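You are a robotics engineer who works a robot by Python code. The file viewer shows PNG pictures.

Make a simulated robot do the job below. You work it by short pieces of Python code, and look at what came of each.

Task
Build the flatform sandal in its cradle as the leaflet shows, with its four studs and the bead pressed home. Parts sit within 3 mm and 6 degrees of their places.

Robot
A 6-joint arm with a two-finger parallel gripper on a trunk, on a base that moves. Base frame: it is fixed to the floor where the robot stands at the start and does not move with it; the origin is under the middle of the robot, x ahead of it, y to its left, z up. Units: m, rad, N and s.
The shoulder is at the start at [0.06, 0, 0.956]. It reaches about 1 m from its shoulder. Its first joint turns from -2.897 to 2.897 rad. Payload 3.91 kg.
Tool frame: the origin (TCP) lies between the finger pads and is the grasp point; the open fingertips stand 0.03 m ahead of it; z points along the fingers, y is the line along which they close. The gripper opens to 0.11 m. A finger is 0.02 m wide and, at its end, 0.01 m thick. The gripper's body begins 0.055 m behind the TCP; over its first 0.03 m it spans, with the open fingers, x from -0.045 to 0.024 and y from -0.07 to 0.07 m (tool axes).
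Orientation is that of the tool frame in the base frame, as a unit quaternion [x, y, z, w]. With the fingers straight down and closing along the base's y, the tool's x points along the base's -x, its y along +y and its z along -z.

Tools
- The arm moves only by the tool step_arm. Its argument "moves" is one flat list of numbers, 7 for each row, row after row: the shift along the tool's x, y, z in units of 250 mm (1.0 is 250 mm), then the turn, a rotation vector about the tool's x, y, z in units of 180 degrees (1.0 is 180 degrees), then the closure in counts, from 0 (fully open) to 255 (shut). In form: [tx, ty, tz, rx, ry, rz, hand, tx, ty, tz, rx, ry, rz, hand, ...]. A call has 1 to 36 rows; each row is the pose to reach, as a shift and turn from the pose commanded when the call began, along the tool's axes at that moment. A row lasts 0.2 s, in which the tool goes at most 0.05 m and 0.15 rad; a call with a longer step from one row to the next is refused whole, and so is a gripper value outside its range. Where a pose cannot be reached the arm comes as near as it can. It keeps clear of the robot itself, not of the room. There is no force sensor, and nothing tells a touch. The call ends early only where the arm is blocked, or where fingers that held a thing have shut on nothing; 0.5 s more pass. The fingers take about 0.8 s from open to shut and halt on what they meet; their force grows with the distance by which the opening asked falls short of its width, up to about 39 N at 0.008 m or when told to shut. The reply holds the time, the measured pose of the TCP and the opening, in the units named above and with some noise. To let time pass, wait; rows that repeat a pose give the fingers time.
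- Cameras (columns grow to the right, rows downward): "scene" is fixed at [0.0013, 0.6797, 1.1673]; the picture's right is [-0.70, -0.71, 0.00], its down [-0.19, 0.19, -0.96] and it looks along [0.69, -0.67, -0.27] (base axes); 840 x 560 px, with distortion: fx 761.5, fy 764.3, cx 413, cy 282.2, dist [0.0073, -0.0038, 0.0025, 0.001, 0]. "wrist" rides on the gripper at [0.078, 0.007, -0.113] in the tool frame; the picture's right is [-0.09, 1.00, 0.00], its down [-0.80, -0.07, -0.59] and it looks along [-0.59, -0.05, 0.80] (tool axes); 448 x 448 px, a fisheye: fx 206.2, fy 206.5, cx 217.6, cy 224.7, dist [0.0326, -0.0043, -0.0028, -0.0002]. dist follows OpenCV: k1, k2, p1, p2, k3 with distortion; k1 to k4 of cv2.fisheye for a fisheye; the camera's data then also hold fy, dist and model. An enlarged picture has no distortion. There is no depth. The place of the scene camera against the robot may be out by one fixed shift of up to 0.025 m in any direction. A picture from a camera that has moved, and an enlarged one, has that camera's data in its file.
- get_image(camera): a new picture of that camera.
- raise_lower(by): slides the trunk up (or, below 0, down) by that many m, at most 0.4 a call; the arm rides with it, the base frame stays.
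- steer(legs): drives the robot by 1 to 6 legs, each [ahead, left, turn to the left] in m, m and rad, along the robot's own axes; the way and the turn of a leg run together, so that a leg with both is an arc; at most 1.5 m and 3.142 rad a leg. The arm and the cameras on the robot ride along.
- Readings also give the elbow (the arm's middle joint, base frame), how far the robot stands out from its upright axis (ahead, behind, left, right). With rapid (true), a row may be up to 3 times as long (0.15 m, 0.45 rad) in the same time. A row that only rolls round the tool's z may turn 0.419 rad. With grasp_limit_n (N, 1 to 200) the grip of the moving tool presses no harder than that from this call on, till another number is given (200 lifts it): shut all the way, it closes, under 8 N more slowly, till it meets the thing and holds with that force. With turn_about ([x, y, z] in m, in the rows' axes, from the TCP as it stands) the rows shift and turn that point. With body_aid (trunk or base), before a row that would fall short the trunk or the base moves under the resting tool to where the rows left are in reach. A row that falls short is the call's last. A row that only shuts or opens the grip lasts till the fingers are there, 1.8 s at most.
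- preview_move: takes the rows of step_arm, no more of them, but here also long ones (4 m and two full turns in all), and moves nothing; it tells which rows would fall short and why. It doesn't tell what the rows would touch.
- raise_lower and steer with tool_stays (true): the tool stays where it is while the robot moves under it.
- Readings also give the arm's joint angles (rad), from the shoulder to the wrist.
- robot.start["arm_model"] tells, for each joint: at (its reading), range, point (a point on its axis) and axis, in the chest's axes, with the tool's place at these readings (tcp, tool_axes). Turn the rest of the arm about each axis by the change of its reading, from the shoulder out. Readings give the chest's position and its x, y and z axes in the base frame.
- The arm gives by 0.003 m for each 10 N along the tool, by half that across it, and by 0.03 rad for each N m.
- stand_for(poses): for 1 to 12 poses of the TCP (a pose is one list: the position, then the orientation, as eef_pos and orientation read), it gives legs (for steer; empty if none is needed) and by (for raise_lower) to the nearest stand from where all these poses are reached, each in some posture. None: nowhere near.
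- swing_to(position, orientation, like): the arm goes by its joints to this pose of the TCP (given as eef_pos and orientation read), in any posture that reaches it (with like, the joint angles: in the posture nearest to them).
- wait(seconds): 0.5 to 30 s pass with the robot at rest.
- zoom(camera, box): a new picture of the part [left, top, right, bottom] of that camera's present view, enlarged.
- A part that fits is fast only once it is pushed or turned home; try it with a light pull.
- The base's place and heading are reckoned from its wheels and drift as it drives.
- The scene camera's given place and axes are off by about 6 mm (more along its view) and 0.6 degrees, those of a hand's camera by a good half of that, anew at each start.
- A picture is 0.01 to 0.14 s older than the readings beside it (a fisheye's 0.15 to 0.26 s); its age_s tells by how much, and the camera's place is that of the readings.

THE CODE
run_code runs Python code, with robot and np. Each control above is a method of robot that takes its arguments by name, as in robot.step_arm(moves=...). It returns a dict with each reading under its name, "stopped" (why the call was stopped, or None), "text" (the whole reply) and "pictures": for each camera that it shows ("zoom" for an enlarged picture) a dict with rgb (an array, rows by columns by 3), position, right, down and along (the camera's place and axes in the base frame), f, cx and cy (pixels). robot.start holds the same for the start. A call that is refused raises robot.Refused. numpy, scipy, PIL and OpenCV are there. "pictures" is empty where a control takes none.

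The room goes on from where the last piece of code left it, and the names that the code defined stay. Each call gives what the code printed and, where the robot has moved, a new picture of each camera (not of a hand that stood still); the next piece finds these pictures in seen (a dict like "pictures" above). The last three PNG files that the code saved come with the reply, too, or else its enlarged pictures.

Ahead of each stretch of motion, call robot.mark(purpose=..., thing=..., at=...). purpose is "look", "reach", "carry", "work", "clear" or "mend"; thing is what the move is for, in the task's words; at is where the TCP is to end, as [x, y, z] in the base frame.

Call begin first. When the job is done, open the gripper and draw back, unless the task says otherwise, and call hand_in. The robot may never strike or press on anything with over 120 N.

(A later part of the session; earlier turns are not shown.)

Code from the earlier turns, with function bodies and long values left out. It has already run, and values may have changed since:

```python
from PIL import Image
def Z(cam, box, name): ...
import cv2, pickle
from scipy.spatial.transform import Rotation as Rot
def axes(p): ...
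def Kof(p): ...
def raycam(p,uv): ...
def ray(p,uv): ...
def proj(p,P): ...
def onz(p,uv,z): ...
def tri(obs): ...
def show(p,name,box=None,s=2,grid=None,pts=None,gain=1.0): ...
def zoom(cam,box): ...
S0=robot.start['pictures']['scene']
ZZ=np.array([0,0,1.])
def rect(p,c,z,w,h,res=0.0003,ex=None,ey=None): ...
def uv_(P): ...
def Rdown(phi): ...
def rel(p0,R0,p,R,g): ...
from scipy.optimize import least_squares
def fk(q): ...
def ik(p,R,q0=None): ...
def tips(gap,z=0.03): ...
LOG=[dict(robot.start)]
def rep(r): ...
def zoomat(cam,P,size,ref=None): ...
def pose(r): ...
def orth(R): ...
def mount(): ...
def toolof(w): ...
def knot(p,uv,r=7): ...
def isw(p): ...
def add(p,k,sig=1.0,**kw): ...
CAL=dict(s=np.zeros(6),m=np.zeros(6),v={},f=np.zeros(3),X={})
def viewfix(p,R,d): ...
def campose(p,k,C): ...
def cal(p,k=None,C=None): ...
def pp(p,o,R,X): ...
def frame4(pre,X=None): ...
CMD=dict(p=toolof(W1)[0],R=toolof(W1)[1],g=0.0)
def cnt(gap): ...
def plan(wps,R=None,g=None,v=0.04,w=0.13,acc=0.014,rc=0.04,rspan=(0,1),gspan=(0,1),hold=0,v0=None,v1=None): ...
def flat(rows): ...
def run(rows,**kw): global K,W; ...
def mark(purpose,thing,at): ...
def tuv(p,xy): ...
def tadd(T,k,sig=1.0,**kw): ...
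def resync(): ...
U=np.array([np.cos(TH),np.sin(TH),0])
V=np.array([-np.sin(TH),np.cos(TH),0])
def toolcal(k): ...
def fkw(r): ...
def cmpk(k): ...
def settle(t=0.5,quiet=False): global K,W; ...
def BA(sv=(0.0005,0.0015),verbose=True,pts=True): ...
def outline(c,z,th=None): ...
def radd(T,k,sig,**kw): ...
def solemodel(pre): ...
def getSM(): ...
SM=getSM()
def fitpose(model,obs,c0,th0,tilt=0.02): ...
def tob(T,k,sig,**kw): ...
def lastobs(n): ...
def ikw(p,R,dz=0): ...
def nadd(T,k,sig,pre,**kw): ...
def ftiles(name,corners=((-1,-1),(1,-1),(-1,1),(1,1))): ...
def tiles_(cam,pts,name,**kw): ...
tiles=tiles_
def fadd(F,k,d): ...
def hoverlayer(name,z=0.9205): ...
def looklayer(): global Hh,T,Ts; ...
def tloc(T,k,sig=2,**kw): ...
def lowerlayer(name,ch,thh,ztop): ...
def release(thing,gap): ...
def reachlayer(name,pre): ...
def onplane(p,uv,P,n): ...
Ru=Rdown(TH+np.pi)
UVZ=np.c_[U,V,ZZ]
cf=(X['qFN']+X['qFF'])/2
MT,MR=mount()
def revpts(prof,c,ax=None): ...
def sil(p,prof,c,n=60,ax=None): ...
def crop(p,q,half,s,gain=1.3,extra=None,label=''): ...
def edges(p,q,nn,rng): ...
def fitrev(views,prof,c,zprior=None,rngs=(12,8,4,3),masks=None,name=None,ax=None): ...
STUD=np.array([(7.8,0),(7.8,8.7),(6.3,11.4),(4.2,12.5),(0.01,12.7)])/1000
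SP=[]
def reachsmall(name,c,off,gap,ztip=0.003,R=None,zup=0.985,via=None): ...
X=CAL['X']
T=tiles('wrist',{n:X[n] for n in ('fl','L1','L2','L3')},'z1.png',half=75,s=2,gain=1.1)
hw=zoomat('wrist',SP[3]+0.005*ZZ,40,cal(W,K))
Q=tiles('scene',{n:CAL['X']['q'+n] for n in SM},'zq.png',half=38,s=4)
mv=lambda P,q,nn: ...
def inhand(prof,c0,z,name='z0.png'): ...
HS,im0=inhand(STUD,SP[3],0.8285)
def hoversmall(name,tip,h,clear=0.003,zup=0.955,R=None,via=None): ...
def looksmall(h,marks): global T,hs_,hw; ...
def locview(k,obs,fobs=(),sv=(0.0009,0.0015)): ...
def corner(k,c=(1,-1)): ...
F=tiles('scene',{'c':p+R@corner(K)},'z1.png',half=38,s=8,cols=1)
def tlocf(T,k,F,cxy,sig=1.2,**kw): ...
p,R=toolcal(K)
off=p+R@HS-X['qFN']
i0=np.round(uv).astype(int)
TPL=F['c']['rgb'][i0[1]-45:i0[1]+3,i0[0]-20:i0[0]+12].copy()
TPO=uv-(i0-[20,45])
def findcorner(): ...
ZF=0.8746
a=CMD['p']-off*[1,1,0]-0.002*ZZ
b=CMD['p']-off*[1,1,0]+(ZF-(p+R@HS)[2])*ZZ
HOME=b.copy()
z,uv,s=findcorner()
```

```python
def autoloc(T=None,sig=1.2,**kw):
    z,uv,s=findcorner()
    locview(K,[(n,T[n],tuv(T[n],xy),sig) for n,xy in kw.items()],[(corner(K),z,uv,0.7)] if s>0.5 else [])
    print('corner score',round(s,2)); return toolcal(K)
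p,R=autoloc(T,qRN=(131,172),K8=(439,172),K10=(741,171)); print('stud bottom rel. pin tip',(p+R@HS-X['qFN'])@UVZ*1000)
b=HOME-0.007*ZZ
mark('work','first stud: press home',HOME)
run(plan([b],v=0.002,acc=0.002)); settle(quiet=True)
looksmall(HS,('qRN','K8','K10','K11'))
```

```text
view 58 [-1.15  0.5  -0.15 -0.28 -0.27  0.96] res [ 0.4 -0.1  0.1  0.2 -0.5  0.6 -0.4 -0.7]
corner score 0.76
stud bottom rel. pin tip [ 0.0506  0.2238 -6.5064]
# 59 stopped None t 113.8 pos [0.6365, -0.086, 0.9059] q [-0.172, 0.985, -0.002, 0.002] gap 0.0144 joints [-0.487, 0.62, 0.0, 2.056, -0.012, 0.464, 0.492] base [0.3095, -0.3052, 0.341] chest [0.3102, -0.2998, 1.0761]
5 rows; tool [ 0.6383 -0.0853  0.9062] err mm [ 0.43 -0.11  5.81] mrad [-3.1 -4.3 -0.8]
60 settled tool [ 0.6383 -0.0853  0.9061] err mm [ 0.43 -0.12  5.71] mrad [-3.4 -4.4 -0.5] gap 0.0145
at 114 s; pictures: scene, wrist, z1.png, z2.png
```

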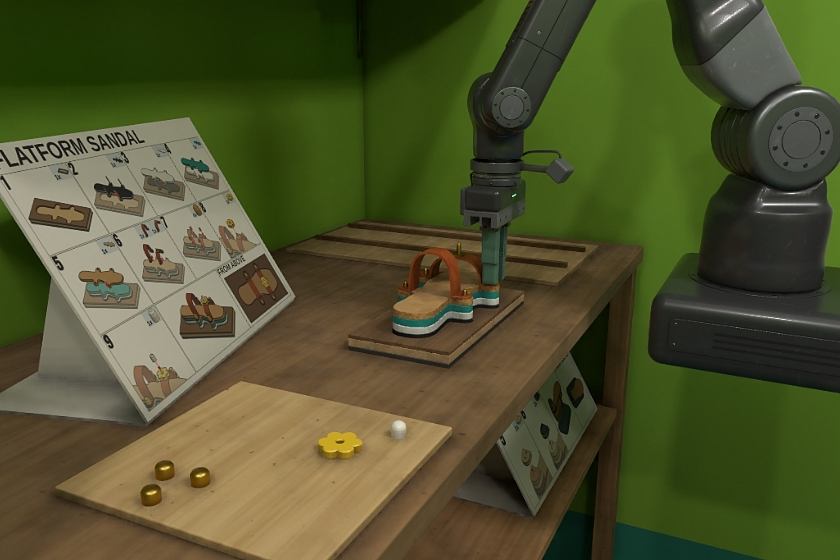

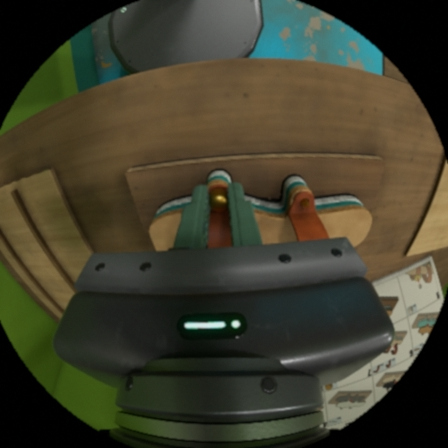

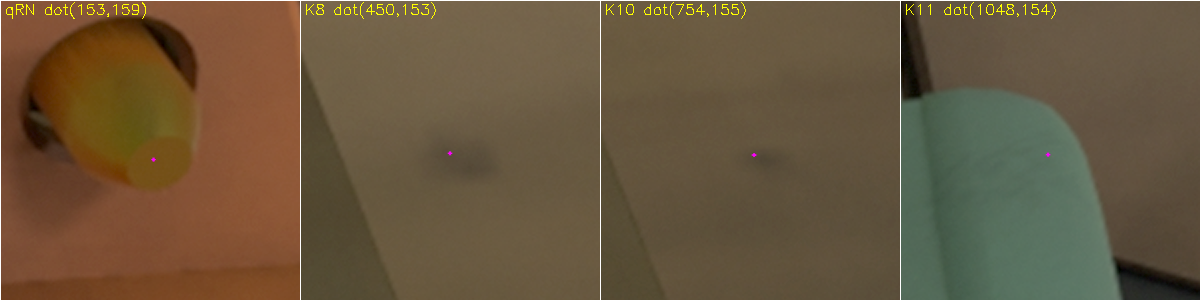

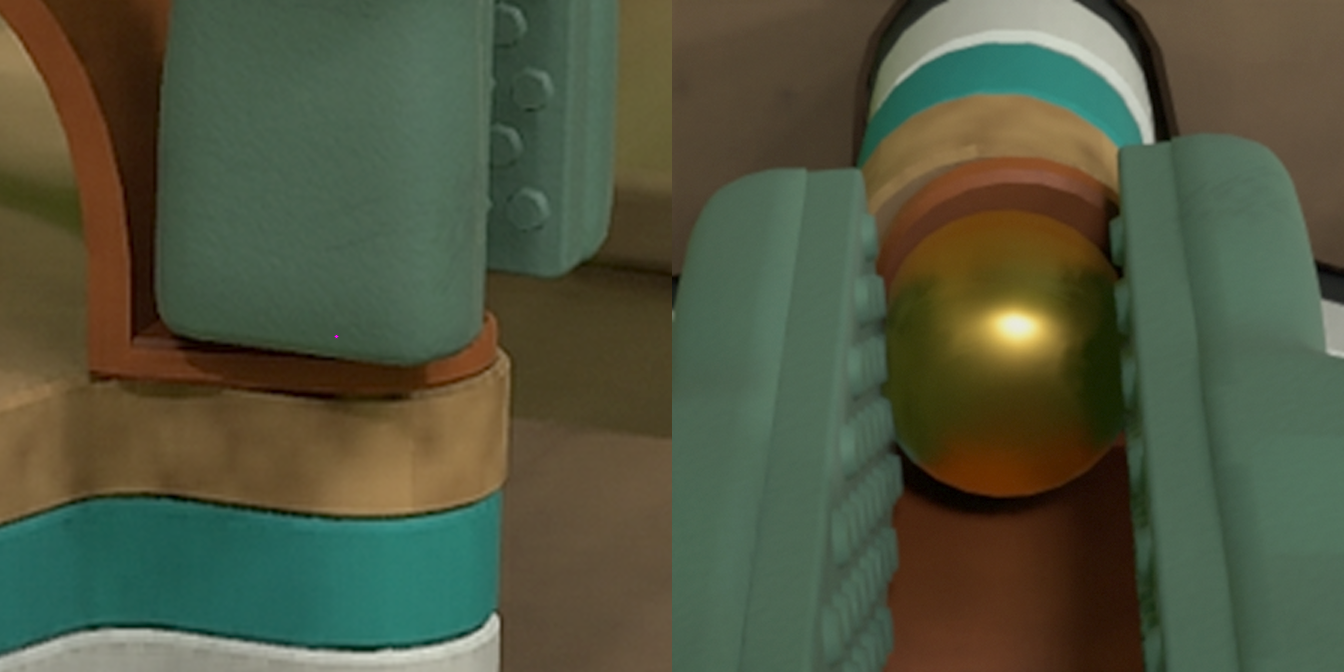

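```python
p,R=autoloc(T,qRN=(158,163),K8=(463,159),K10=(766,160)); print('tips z',p[2]-0.03,'unslipped stud bottom',(p+R@HS-X['qFN'])@UVZ*1000)
for z in (0.8745,0.8755,0.8765):
    c,e,ims=fitrev([cal(hw,K)],STUD,np.r_[X['qFN'][:2],z],zprior=(z,0.00001),masks=[mv],name='z1.png',rngs=(8,5,3))
    print(z,(c-X['qFN'])@UVZ*1000,R.T@(c-p)*1000,e)
a=zoomat('scene',cf+0.01*ZZ+0.02*V,150,cal(S0)); show(a,'z3.png',s=1.5,gain=1.5)
print(onplane(cal(a),np.array([(737,640)])/1.5,X['qRN'],V))
```

```text
view 60 [-0.41 -0.6   0.33  0.1  -0.02 -0.59] res [ 0.2  0.6 -0.1  0.2 -0.1  0.  -0.9 -0.7]
corner score 0.71
tips z 0.8764714251206254 unslipped stud bottom [-0.0518 -0.1039 -9.1655]
0.8745 [ 0.2721  0.0008 -7.9764] [-2.7252  0.0174 31.9788] 0.6016316055944748
0.8755 [-0.2674  0.0654 -6.977 ] [-2.1887  0.0768 30.9774] 0.46110762198852306
0.8765 [-0.8127  0.1146 -5.9779] [-1.6464  0.1209 29.9765] 0.4476838841713145
[[ 0.6247 -0.0143  0.8762]]
at 114 s; pictures: z1.png, z3.png
```

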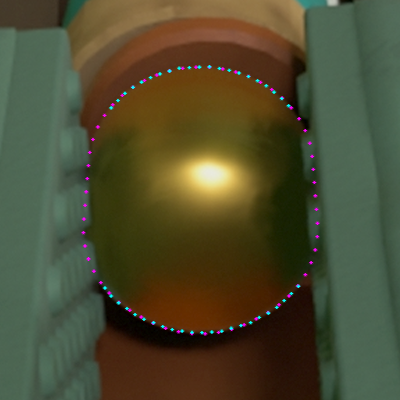

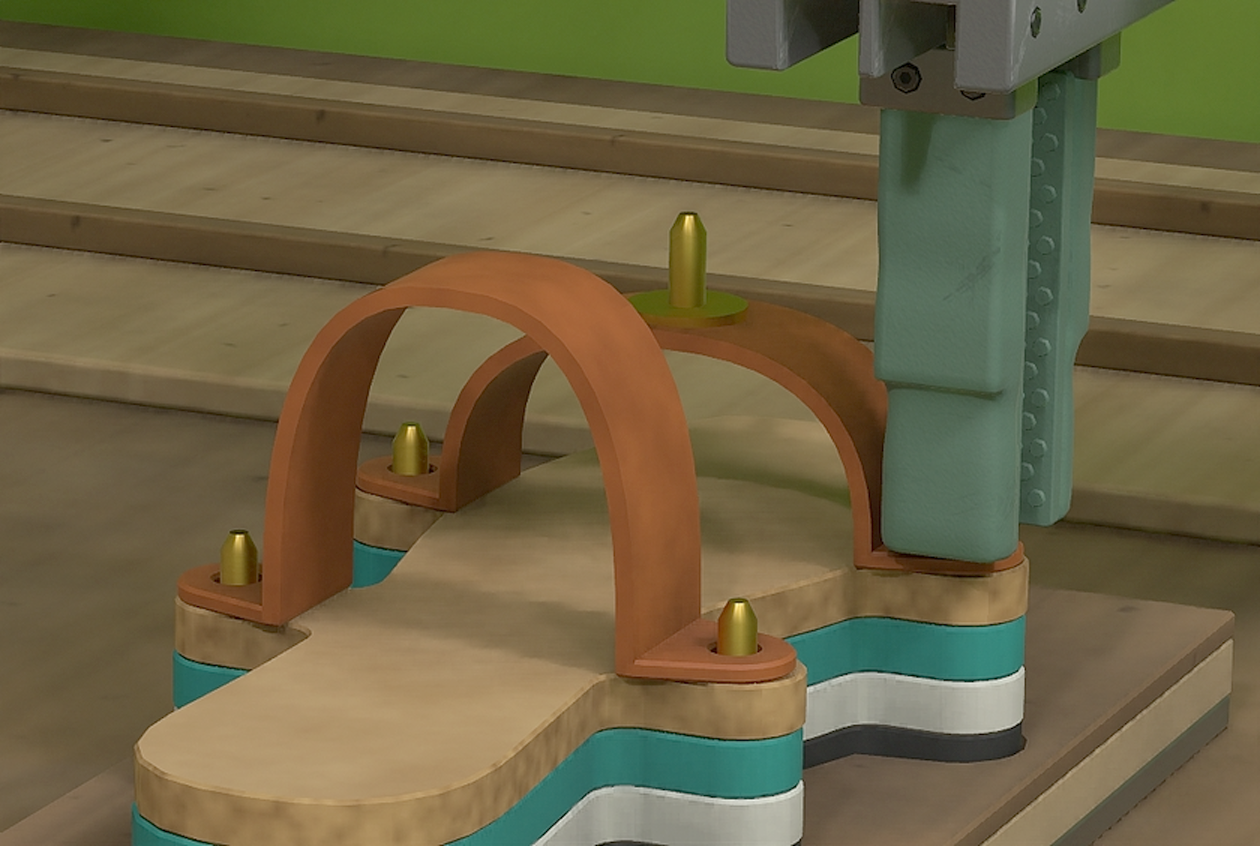

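```python
BOX=[372,228,522,328]
def sandalpic(name='z3.png'):
    a=zoom('scene',BOX); show(a,name,s=1.5,gain=1.5); return a
A0=sandalpic('z0.png')
mark('work','first stud: press home',HOME)
run(plan([HOME-0.010*ZZ],v=0.002,acc=0.003))
A1=sandalpic('z1.png')
mark('work','first stud: light pull',HOME+0.0005*ZZ)
run(plan([HOME+0.0002*ZZ],v=0.004,acc=0.003)); settle(quiet=True)
A2=sandalpic('z3.png')
hw=zoomat('wrist',X['qFN'],44,cal(W,K)); show(hw,'z2.png',s=1.5,gain=1.3)
```

```text
# 61 stopped None t 115.1 pos [0.6378, -0.0856, 0.9053] q [-0.172, 0.985, -0.001, 0.002] gap 0.0146 joints [-0.487, 0.625, 0.0, 2.056, -0.012, 0.459, 0.49] base [0.3095, -0.3052, 0.341] chest [0.31, -0.3, 1.0761]
3 rows; tool [ 0.6381 -0.0857  0.9063] err mm [ 0.19 -0.49  8.84] mrad [-1.8 -5.6 -1.3]
# 62 stopped None t 116.2 pos [0.6366, -0.085, 0.9075] q [-0.172, 0.985, -0.005, -0.001] gap 0.0145 joints [-0.487, 0.618, 0.0, 2.053, -0.01, 0.478, 0.489] base [0.3095, -0.3051, 0.341] chest [0.3117, -0.2996, 1.0748]
4 rows; tool [ 0.6389 -0.0867  0.9064] err mm [ 1.02 -1.56 -1.2 ] mrad [-8.6 -0.4 -2.5]
63 settled tool [ 0.6388 -0.0868  0.9065] err mm [ 0.91 -1.61 -1.13] mrad [-8.1 -1.2 -2.5] gap 0.0145
at 117 s; pictures: scene, wrist, z1.png, z3.png, z2.png
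```

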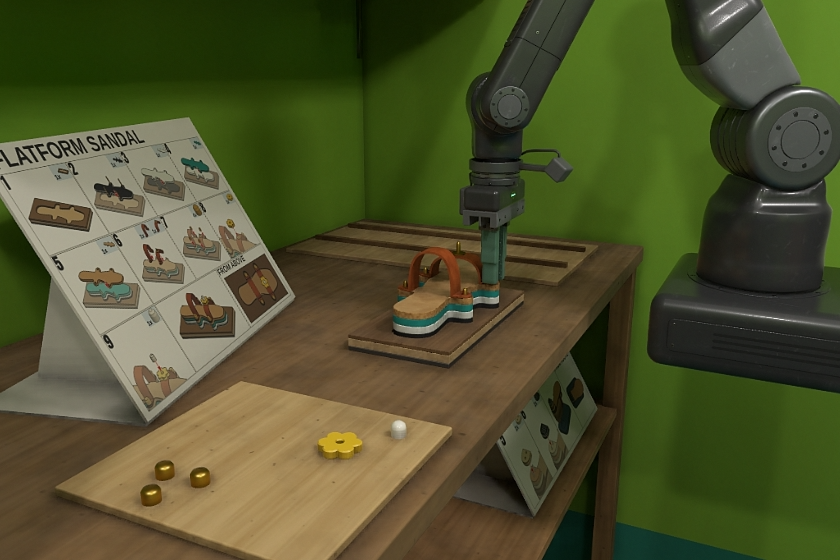

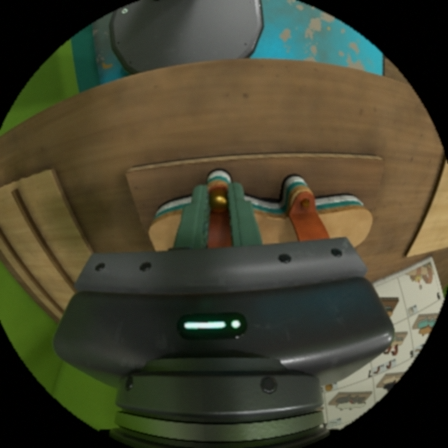

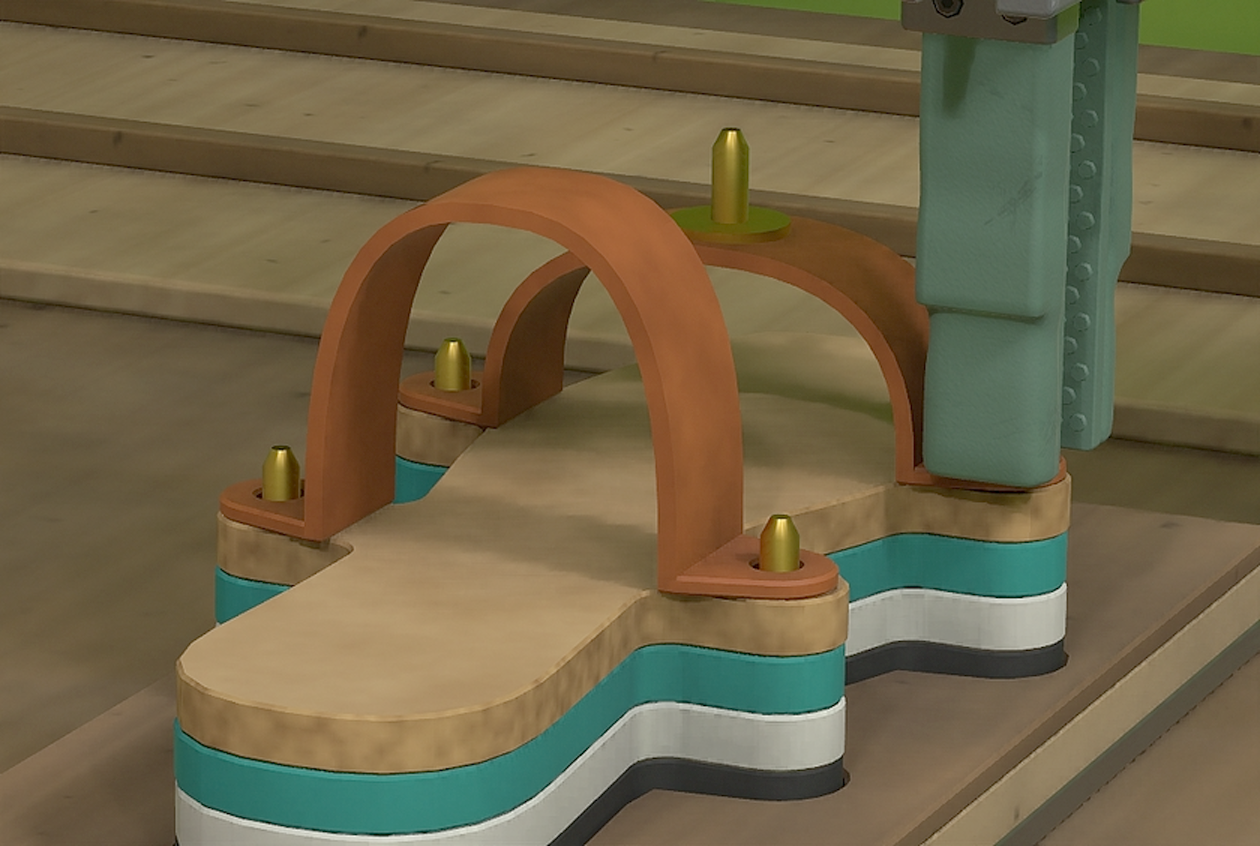

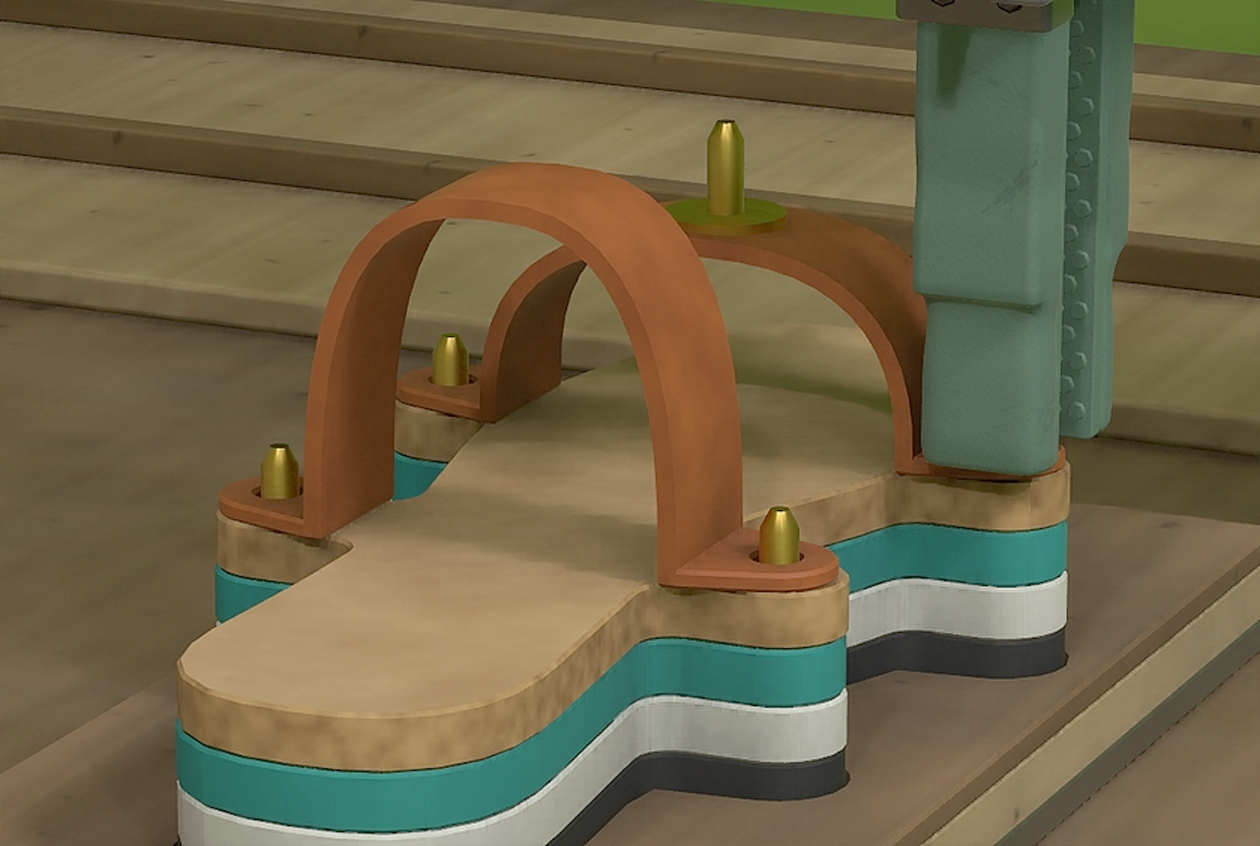

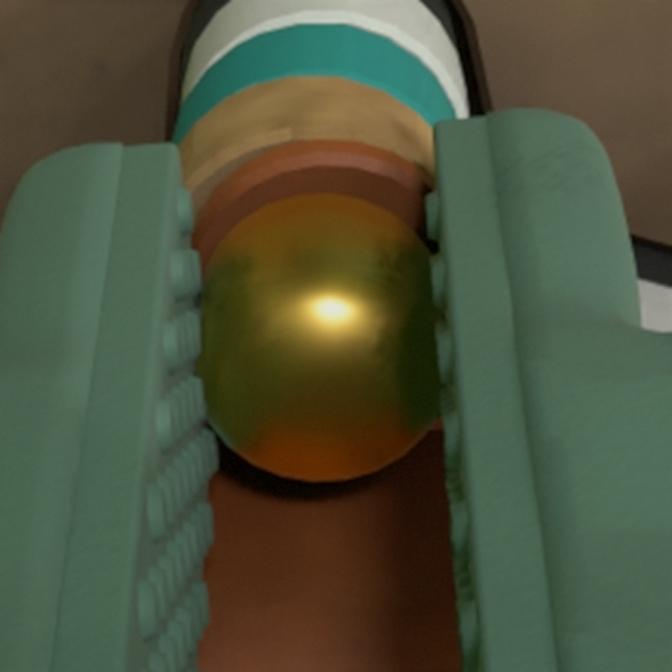

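```python
def setback(thing,dz,gap=0.026):
    g=CMD['p']-dz*ZZ; mark('clear',thing,g)
    run(plan([g],v=0.002,acc=0.003)+[(g,CMD['R'],cnt(gap))])
def gripsmall(name,c,lim=35):
    global T,Q
    mark('reach',name,CMD['p']); r=run([(CMD['p'],CMD['R'],255.)],grasp_limit_n=lim)
    T=tiles('wrist',{n:CAL['X'][n] for n in ('fl','L1','L2','L3')},'z1.png',half=75,s=2,gain=1.1)
    hw=zoomat('wrist',c+0.005*ZZ,50,cal(W,K)); show(hw,'z2.png',s=1.2,gain=1.3)
    Q=tiles('scene',{n:CAL['X']['q'+n] for n in SM},'zq.png',half=50,s=3)
setback('first stud',0.0028)
reachsmall('second stud',SP[2],-0.003*U,0.028,ztip=0.0043,zup=0.975)
gripsmall('second stud',SP[2])
```

```text
# 64 stopped None t 118.1 pos [0.638, -0.0857, 0.9049] q [-0.171, 0.985, -0.003, 0.001] gap 0.0261 joints [-0.485, 0.625, 0.0, 2.054, -0.009, 0.466, 0.485] base [0.3095, -0.3052, 0.341] chest [0.3115, -0.2998, 1.075]
4 rows; tool [ 0.6392 -0.087   0.9049] err mm [ 1.36 -1.83  0.02] mrad [-4.3 -0.9 -1.8]
# 65 stopped None t 123.4 pos [0.5201, 0.4199, 0.8607] q [-0.171, 0.985, -0.003, 0.001] gap 0.0261 joints [-1.108, 1.278, 0.0, 0.677, -0.002, 1.19, 1.101] base [0.3095, -0.3052, 0.341] chest [0.3103, -0.299, 1.0765]
22 rows; tool [0.5214 0.4187 0.8613] err mm [ 1.96 -0.5  -1.49] mrad [-6.5 -1.2 -0.5]
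# 66 stopped None t 124.5 pos [0.5201, 0.4196, 0.8616] q [-0.171, 0.985, -0.001, 0.003] gap 0.0147 joints [-1.11, 1.274, 0.0, 0.681, -0.007, 1.185, 1.107] base [0.3095, -0.3052, 0.341] chest [0.3103, -0.299, 1.0765]
1 rows; tool [0.5203 0.4194 0.8609] err mm [ 0.94  0.18 -1.88] mrad [-0.9 -5.1 -2.5]
at 125 s; pictures: scene, wrist, z1.png, z2.png, zq.png
```

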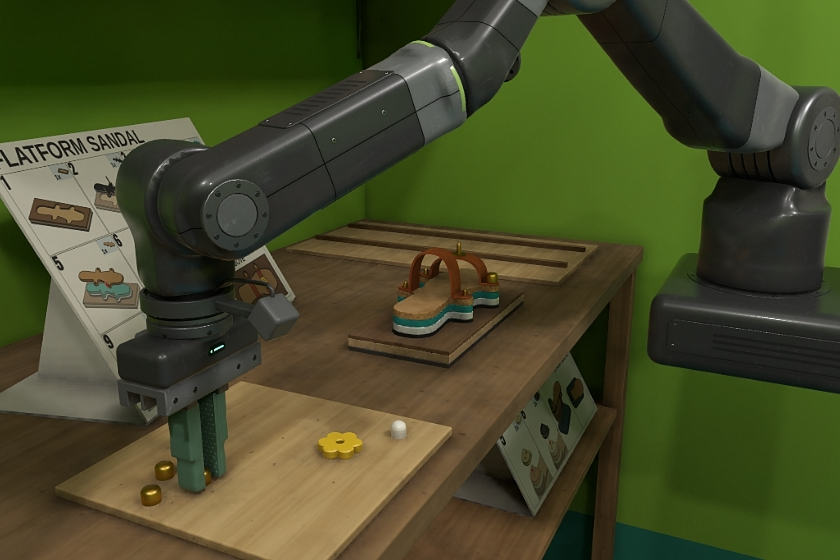

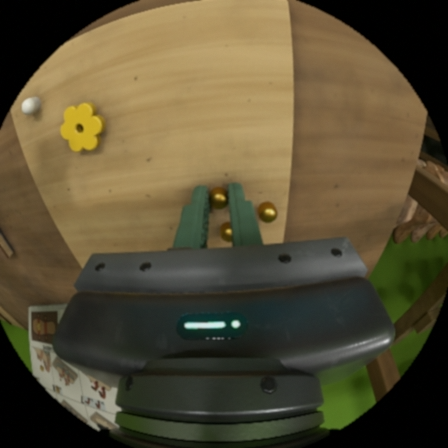

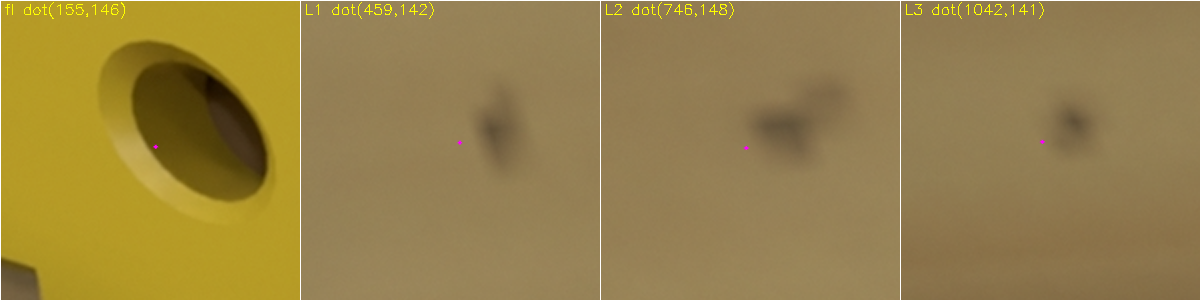

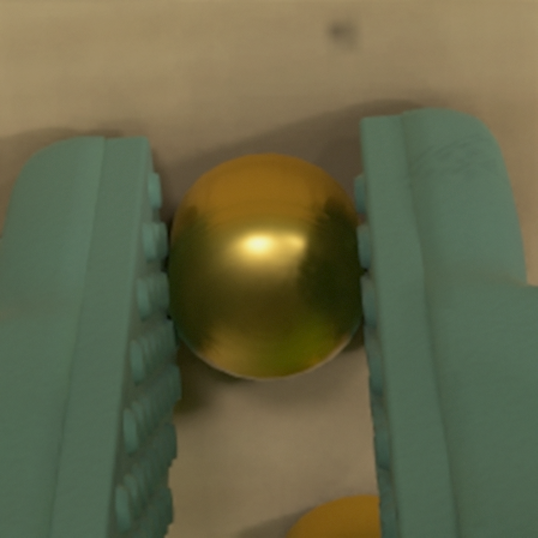

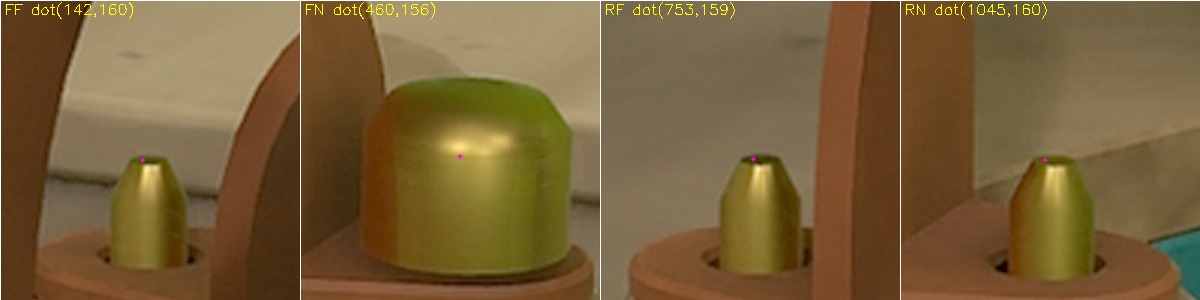

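```python
Q0={n:CAL['X']['q'+n].copy() for n in SM}; cq0=np.mean(list(Q0.values()),0)
def updpins(Q,**kw):
    def P(x,n): return cq0+np.r_[x[:2],0]+Rot.from_euler('z',x[2]).apply(Q0[n]-cq0)
    s=least_squares(lambda x:np.concatenate([(proj(cal(Q[n]),P(x,n))[0]-tuv(Q[n],xy))/0.35 for n,xy in kw.items()]+[x/[0.001,0.001,0.008]]),np.zeros(3),x_scale=0.001)
    for n in SM: CAL['X']['q'+n]=P(s.x,n)
    print('sandal shift U,V',np.r_[s.x[:2],0]@UVZ*1000,'yaw mrad',s.x[2]*1000,np.round(s.fun,1))
updpins(Q,FF=(149,160),RF=(761,159),RN=(1054,160)); X=CAL['X']
def studz(n):
    p=cal(Q[n]); c=np.r_[X['q'+n][:2],0.875]
    c,e,ims=fitrev([p],STUD,c,zprior=(0.875,0.00001),rngs=(5,3,2))
    c2=onplane(p,proj(p,c),X['q'+n],(X['q'+n]-p['position'])*[1,1,0])[0]; print(n,'stud bottom rel pin tip',(c2-X['q'+n])@UVZ*1000); return ims[0]
Image.fromarray(studz('FN')).save('z3.png')
tloc(T,K,1.2,fl=(187,133),L1=(492,131),L2=(783,128),L3=(1073,122))
HS,im0=inhand(STUD,SP[2],0.8285,name=None)
assert -0.0055<HS[0]<-0.0012 and 0.031<HS[2]<0.035
hoversmall('second stud onto the near rear pin',X['qRN'],HS,zup=0.96)
looksmall(HS,('K8','K10','K11'))
```

```text
sandal shift U,V [-0.556  -0.2011  0.    ] yaw mrad 1.1922816648388175 [ 0.  -0.1  0.1  0.3 -0.1 -0.2 -0.5 -0.4  0.1]
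FN stud bottom rel pin tip [ 0.0581  0.0211 -7.1011]
view 66 [ 0.81 -1.19  0.89 -0.42 -0.17  0.68] res [-0.1 -0.1 -0.1 -0.2 -0.8  0.3  0.9  0.2]
in hand [-1.8976 -0.0191 33.3491] 0.4856011871302187 [0.5231 0.4188 0.8285]
# 67 stopped None t 129.4 pos [0.6228, -0.017, 0.9186] q [-0.172, 0.985, -0.002, -0.002] gap 0.0147 joints [-0.641, 0.623, 0.0, 1.951, -0.003, 0.571, 0.637] base [0.3095, -0.3052, 0.341] chest [0.3104, -0.2986, 1.076]
23 rows; tool [ 0.6243 -0.017   0.9186] err mm [ 1.59 -1.74 -0.19] mrad [-3.9  2.2 -1.1]
68 settled tool [ 0.6242 -0.017   0.9189] err mm [ 1.52 -1.71  0.03] mrad [-3.6  1.9 -1.2] gap 0.0147
at 130 s; pictures: scene, wrist, z3.png, z1.png, z2.png
```

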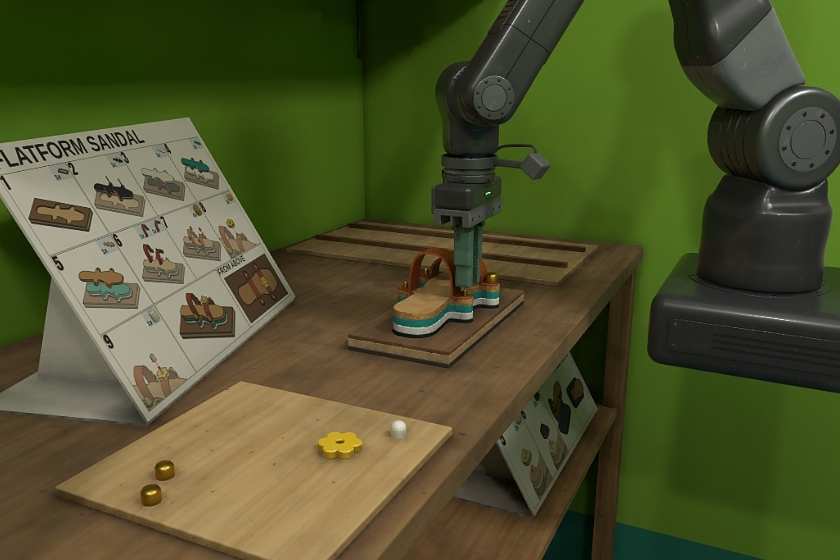

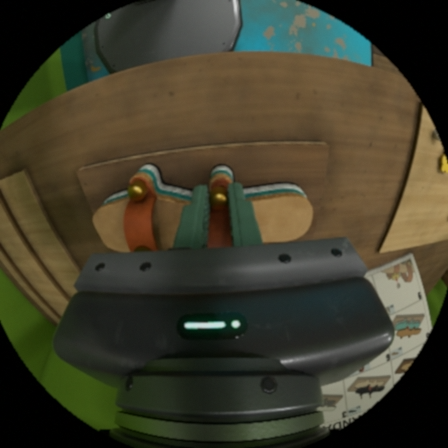

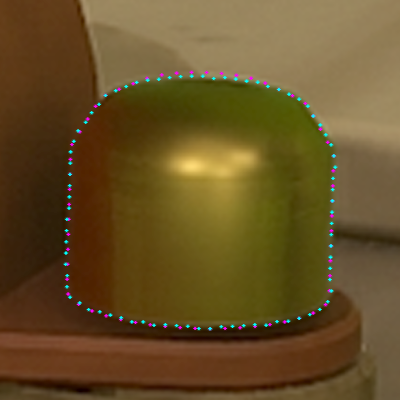

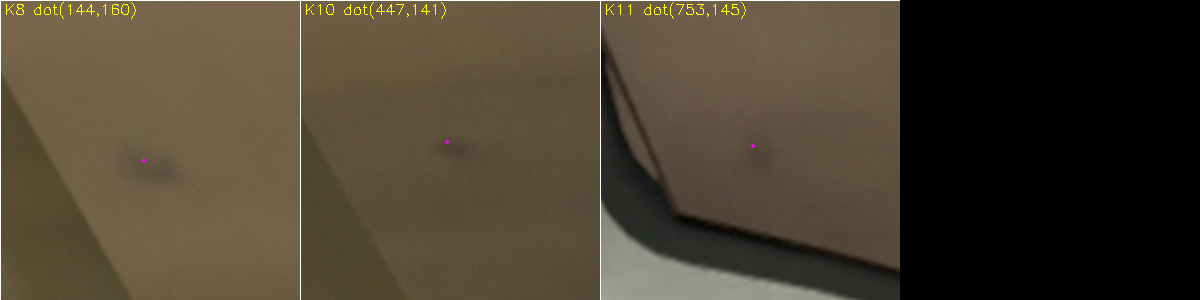

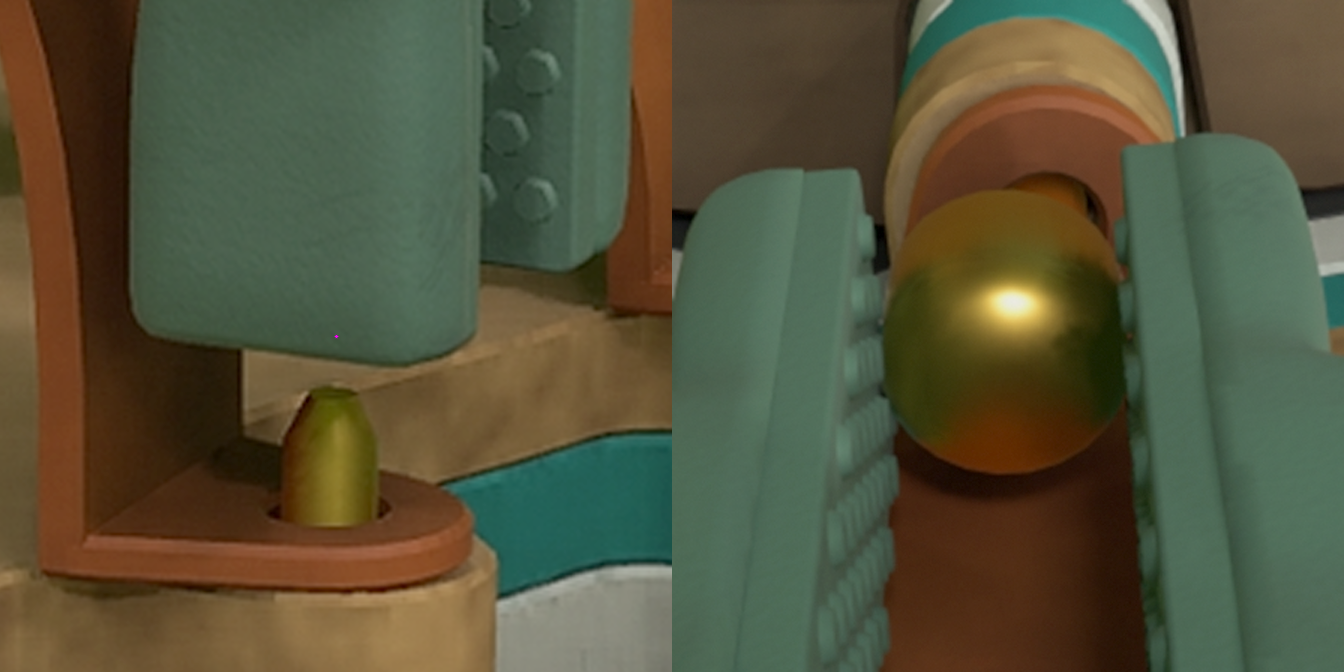

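```python
def lowersmall(name,tip,h,zend,p,R):
    global HOME
    off=p+R@h-tip; print('offset',off@UVZ*1000); assert np.linalg.norm(off[:2])<0.0035 and off[2]>0.001
    a=CMD['p']-off*[1,1,0]-max(off[2]-0.0018,0.0003)*ZZ; b=CMD['p']-off*[1,1,0]+(zend-(p+R@h)[2])*ZZ; HOME=b.copy()
    mark('work',name+': press home',b)
    run(plan([a,b],v=0.003,v0=0.001,v1=0.003,rc=0.001)); settle(quiet=True)
p,R=autoloc(T,K8=(150,166),K10=(452,148),K11=(758,155))
lowersmall('second stud',X['qRN'],HS,0.8746,p,R)
looksmall(HS,('K8','K10','K11'))
```

```text
view 68 [-0.39 -0.35 -0.11 -0.35  0.23  0.33] res [-0.3  0.3  0.3  0.  -0.1 -0.3]
corner score 0.5
offset [ 0.2179 -2.4339  2.8953]
# 69 stopped None t 131.3 pos [0.6227, -0.0149, 0.9094] q [-0.172, 0.985, -0.003, -0.001] gap 0.0147 joints [-0.649, 0.649, 0.0, 1.95, -0.005, 0.545, 0.648] base [0.3095, -0.3052, 0.341] chest [0.3104, -0.2987, 1.0761]
6 rows; tool [ 0.6223 -0.014   0.9098] err mm [ 0.64 -0.94  1.79] mrad [-4.1 -0.7 -0.7]
70 settled tool [ 0.6223 -0.0141  0.9098] err mm [ 0.67 -1.02  1.73] mrad [-3.  -0.9 -0.6] gap 0.0147
at 132 s; pictures: scene, wrist, z1.png, z2.png
```

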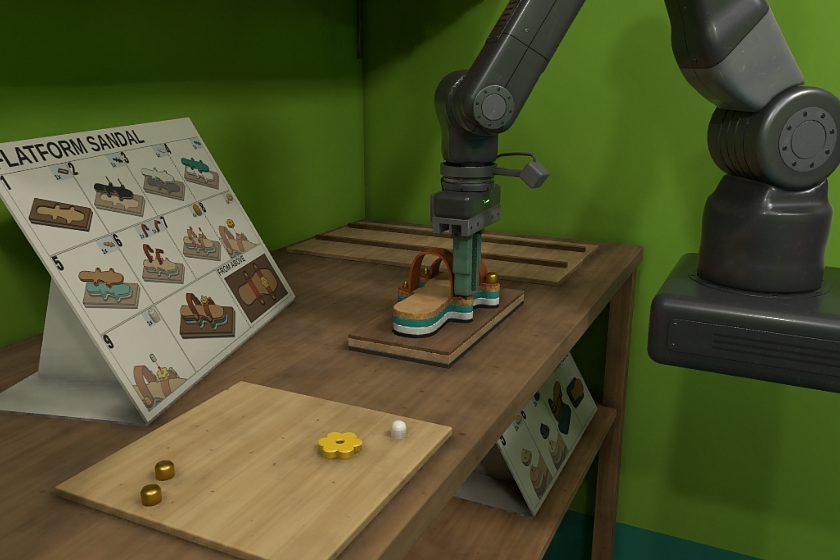

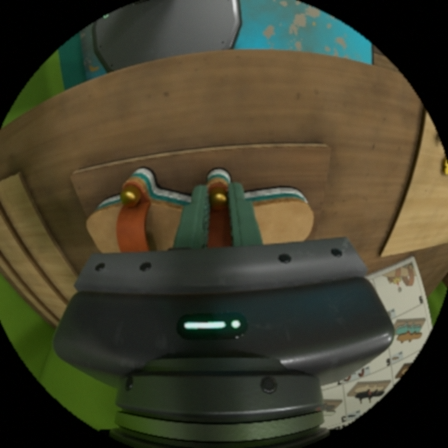

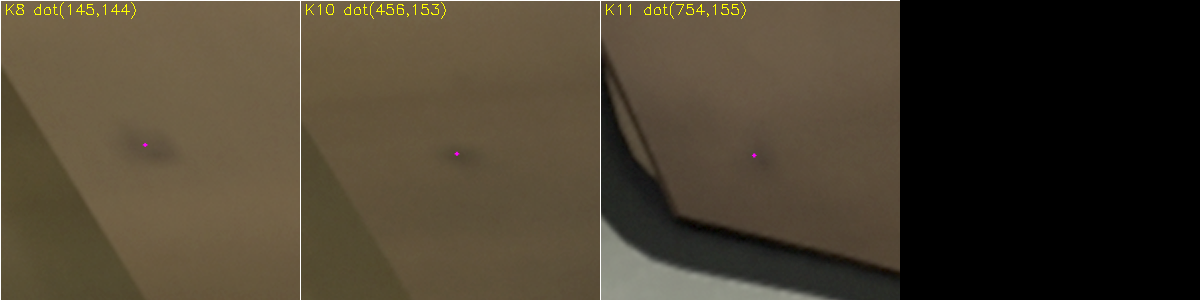

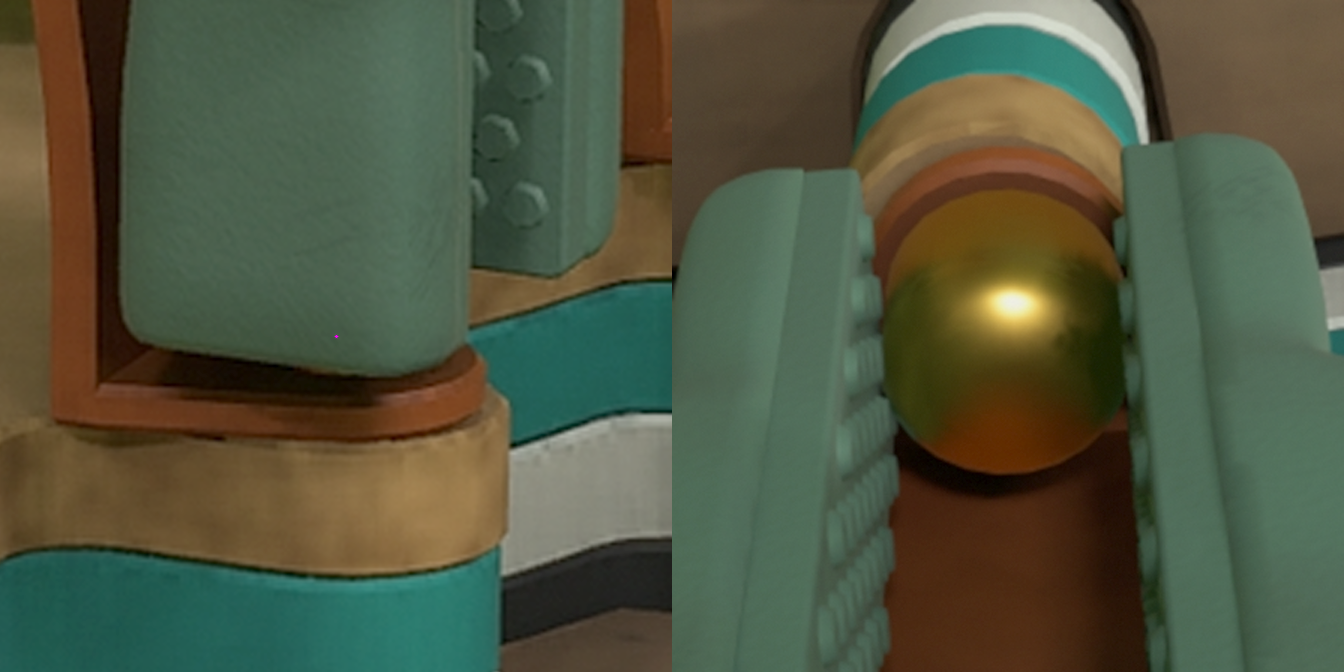

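```python
def shift(A,B,box,rng=20):
    l,t,r,b=box; up=lambda a: cv2.resize(a.astype(np.float32),None,fx=4,fy=4,interpolation=cv2.INTER_CUBIC)
    m=cv2.matchTemplate(up(B['rgb'][t-rng:b+rng,l-rng:r+rng]),up(A['rgb'][t:b,l:r]),cv2.TM_SQDIFF); ij=cv2.minMaxLoc(m)[2]
    return np.array(ij)/4-rng
def presspull(name,depth=0.010,pull=0.0005):
    global A1,A2
    mark('work',name+': press home',HOME)
    run(plan([HOME-depth*ZZ],v=0.0025,acc=0.003))
    A1=sandalpic('z1.png')
    mark('work',name+': light pull',HOME+pull*ZZ)
    run(plan([HOME+pull*ZZ],v=0.004,acc=0.003))
    A2=sandalpic('z3.png')
    hw=zoomat('wrist',HOME-0.027*ZZ,44,cal(W,K)); show(hw,'z2.png',s=1.5,gain=1.3)
presspull('second stud')
print('black/white seam at near rear ear moved px',shift(A1,A2,[490,502,566,520]))
```

```text
# 71 stopped None t 133.2 pos [0.6227, -0.0149, 0.9049] q [-0.172, 0.985, -0.002, 0.002] gap 0.0147 joints [-0.648, 0.661, 0.0, 1.951, -0.009, 0.527, 0.648] base [0.3095, -0.3052, 0.341] chest [0.3106, -0.3002, 1.0768]
5 rows; tool [ 0.6228 -0.014   0.9052] err mm [ 1.09 -0.97  7.11] mrad [-2.7 -3.2  0.8]
# 72 stopped None t 134.4 pos [0.623, -0.0143, 0.908] q [-0.172, 0.985, -0.003, -0.001] gap 0.0147 joints [-0.646, 0.654, 0.0, 1.95, 0.0, 0.541, 0.641] base [0.3095, -0.3051, 0.341] chest [0.3117, -0.3, 1.0756]
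4 rows; tool [ 0.6239 -0.0133  0.9063] err mm [ 2.24 -0.23 -2.26] mrad [-4.6  3.8 -1.1]
black/white seam at near rear ear moved px [-0.75 -7.  ]
at 134 s; pictures: scene, wrist, z1.png, z3.png, z2.png
```

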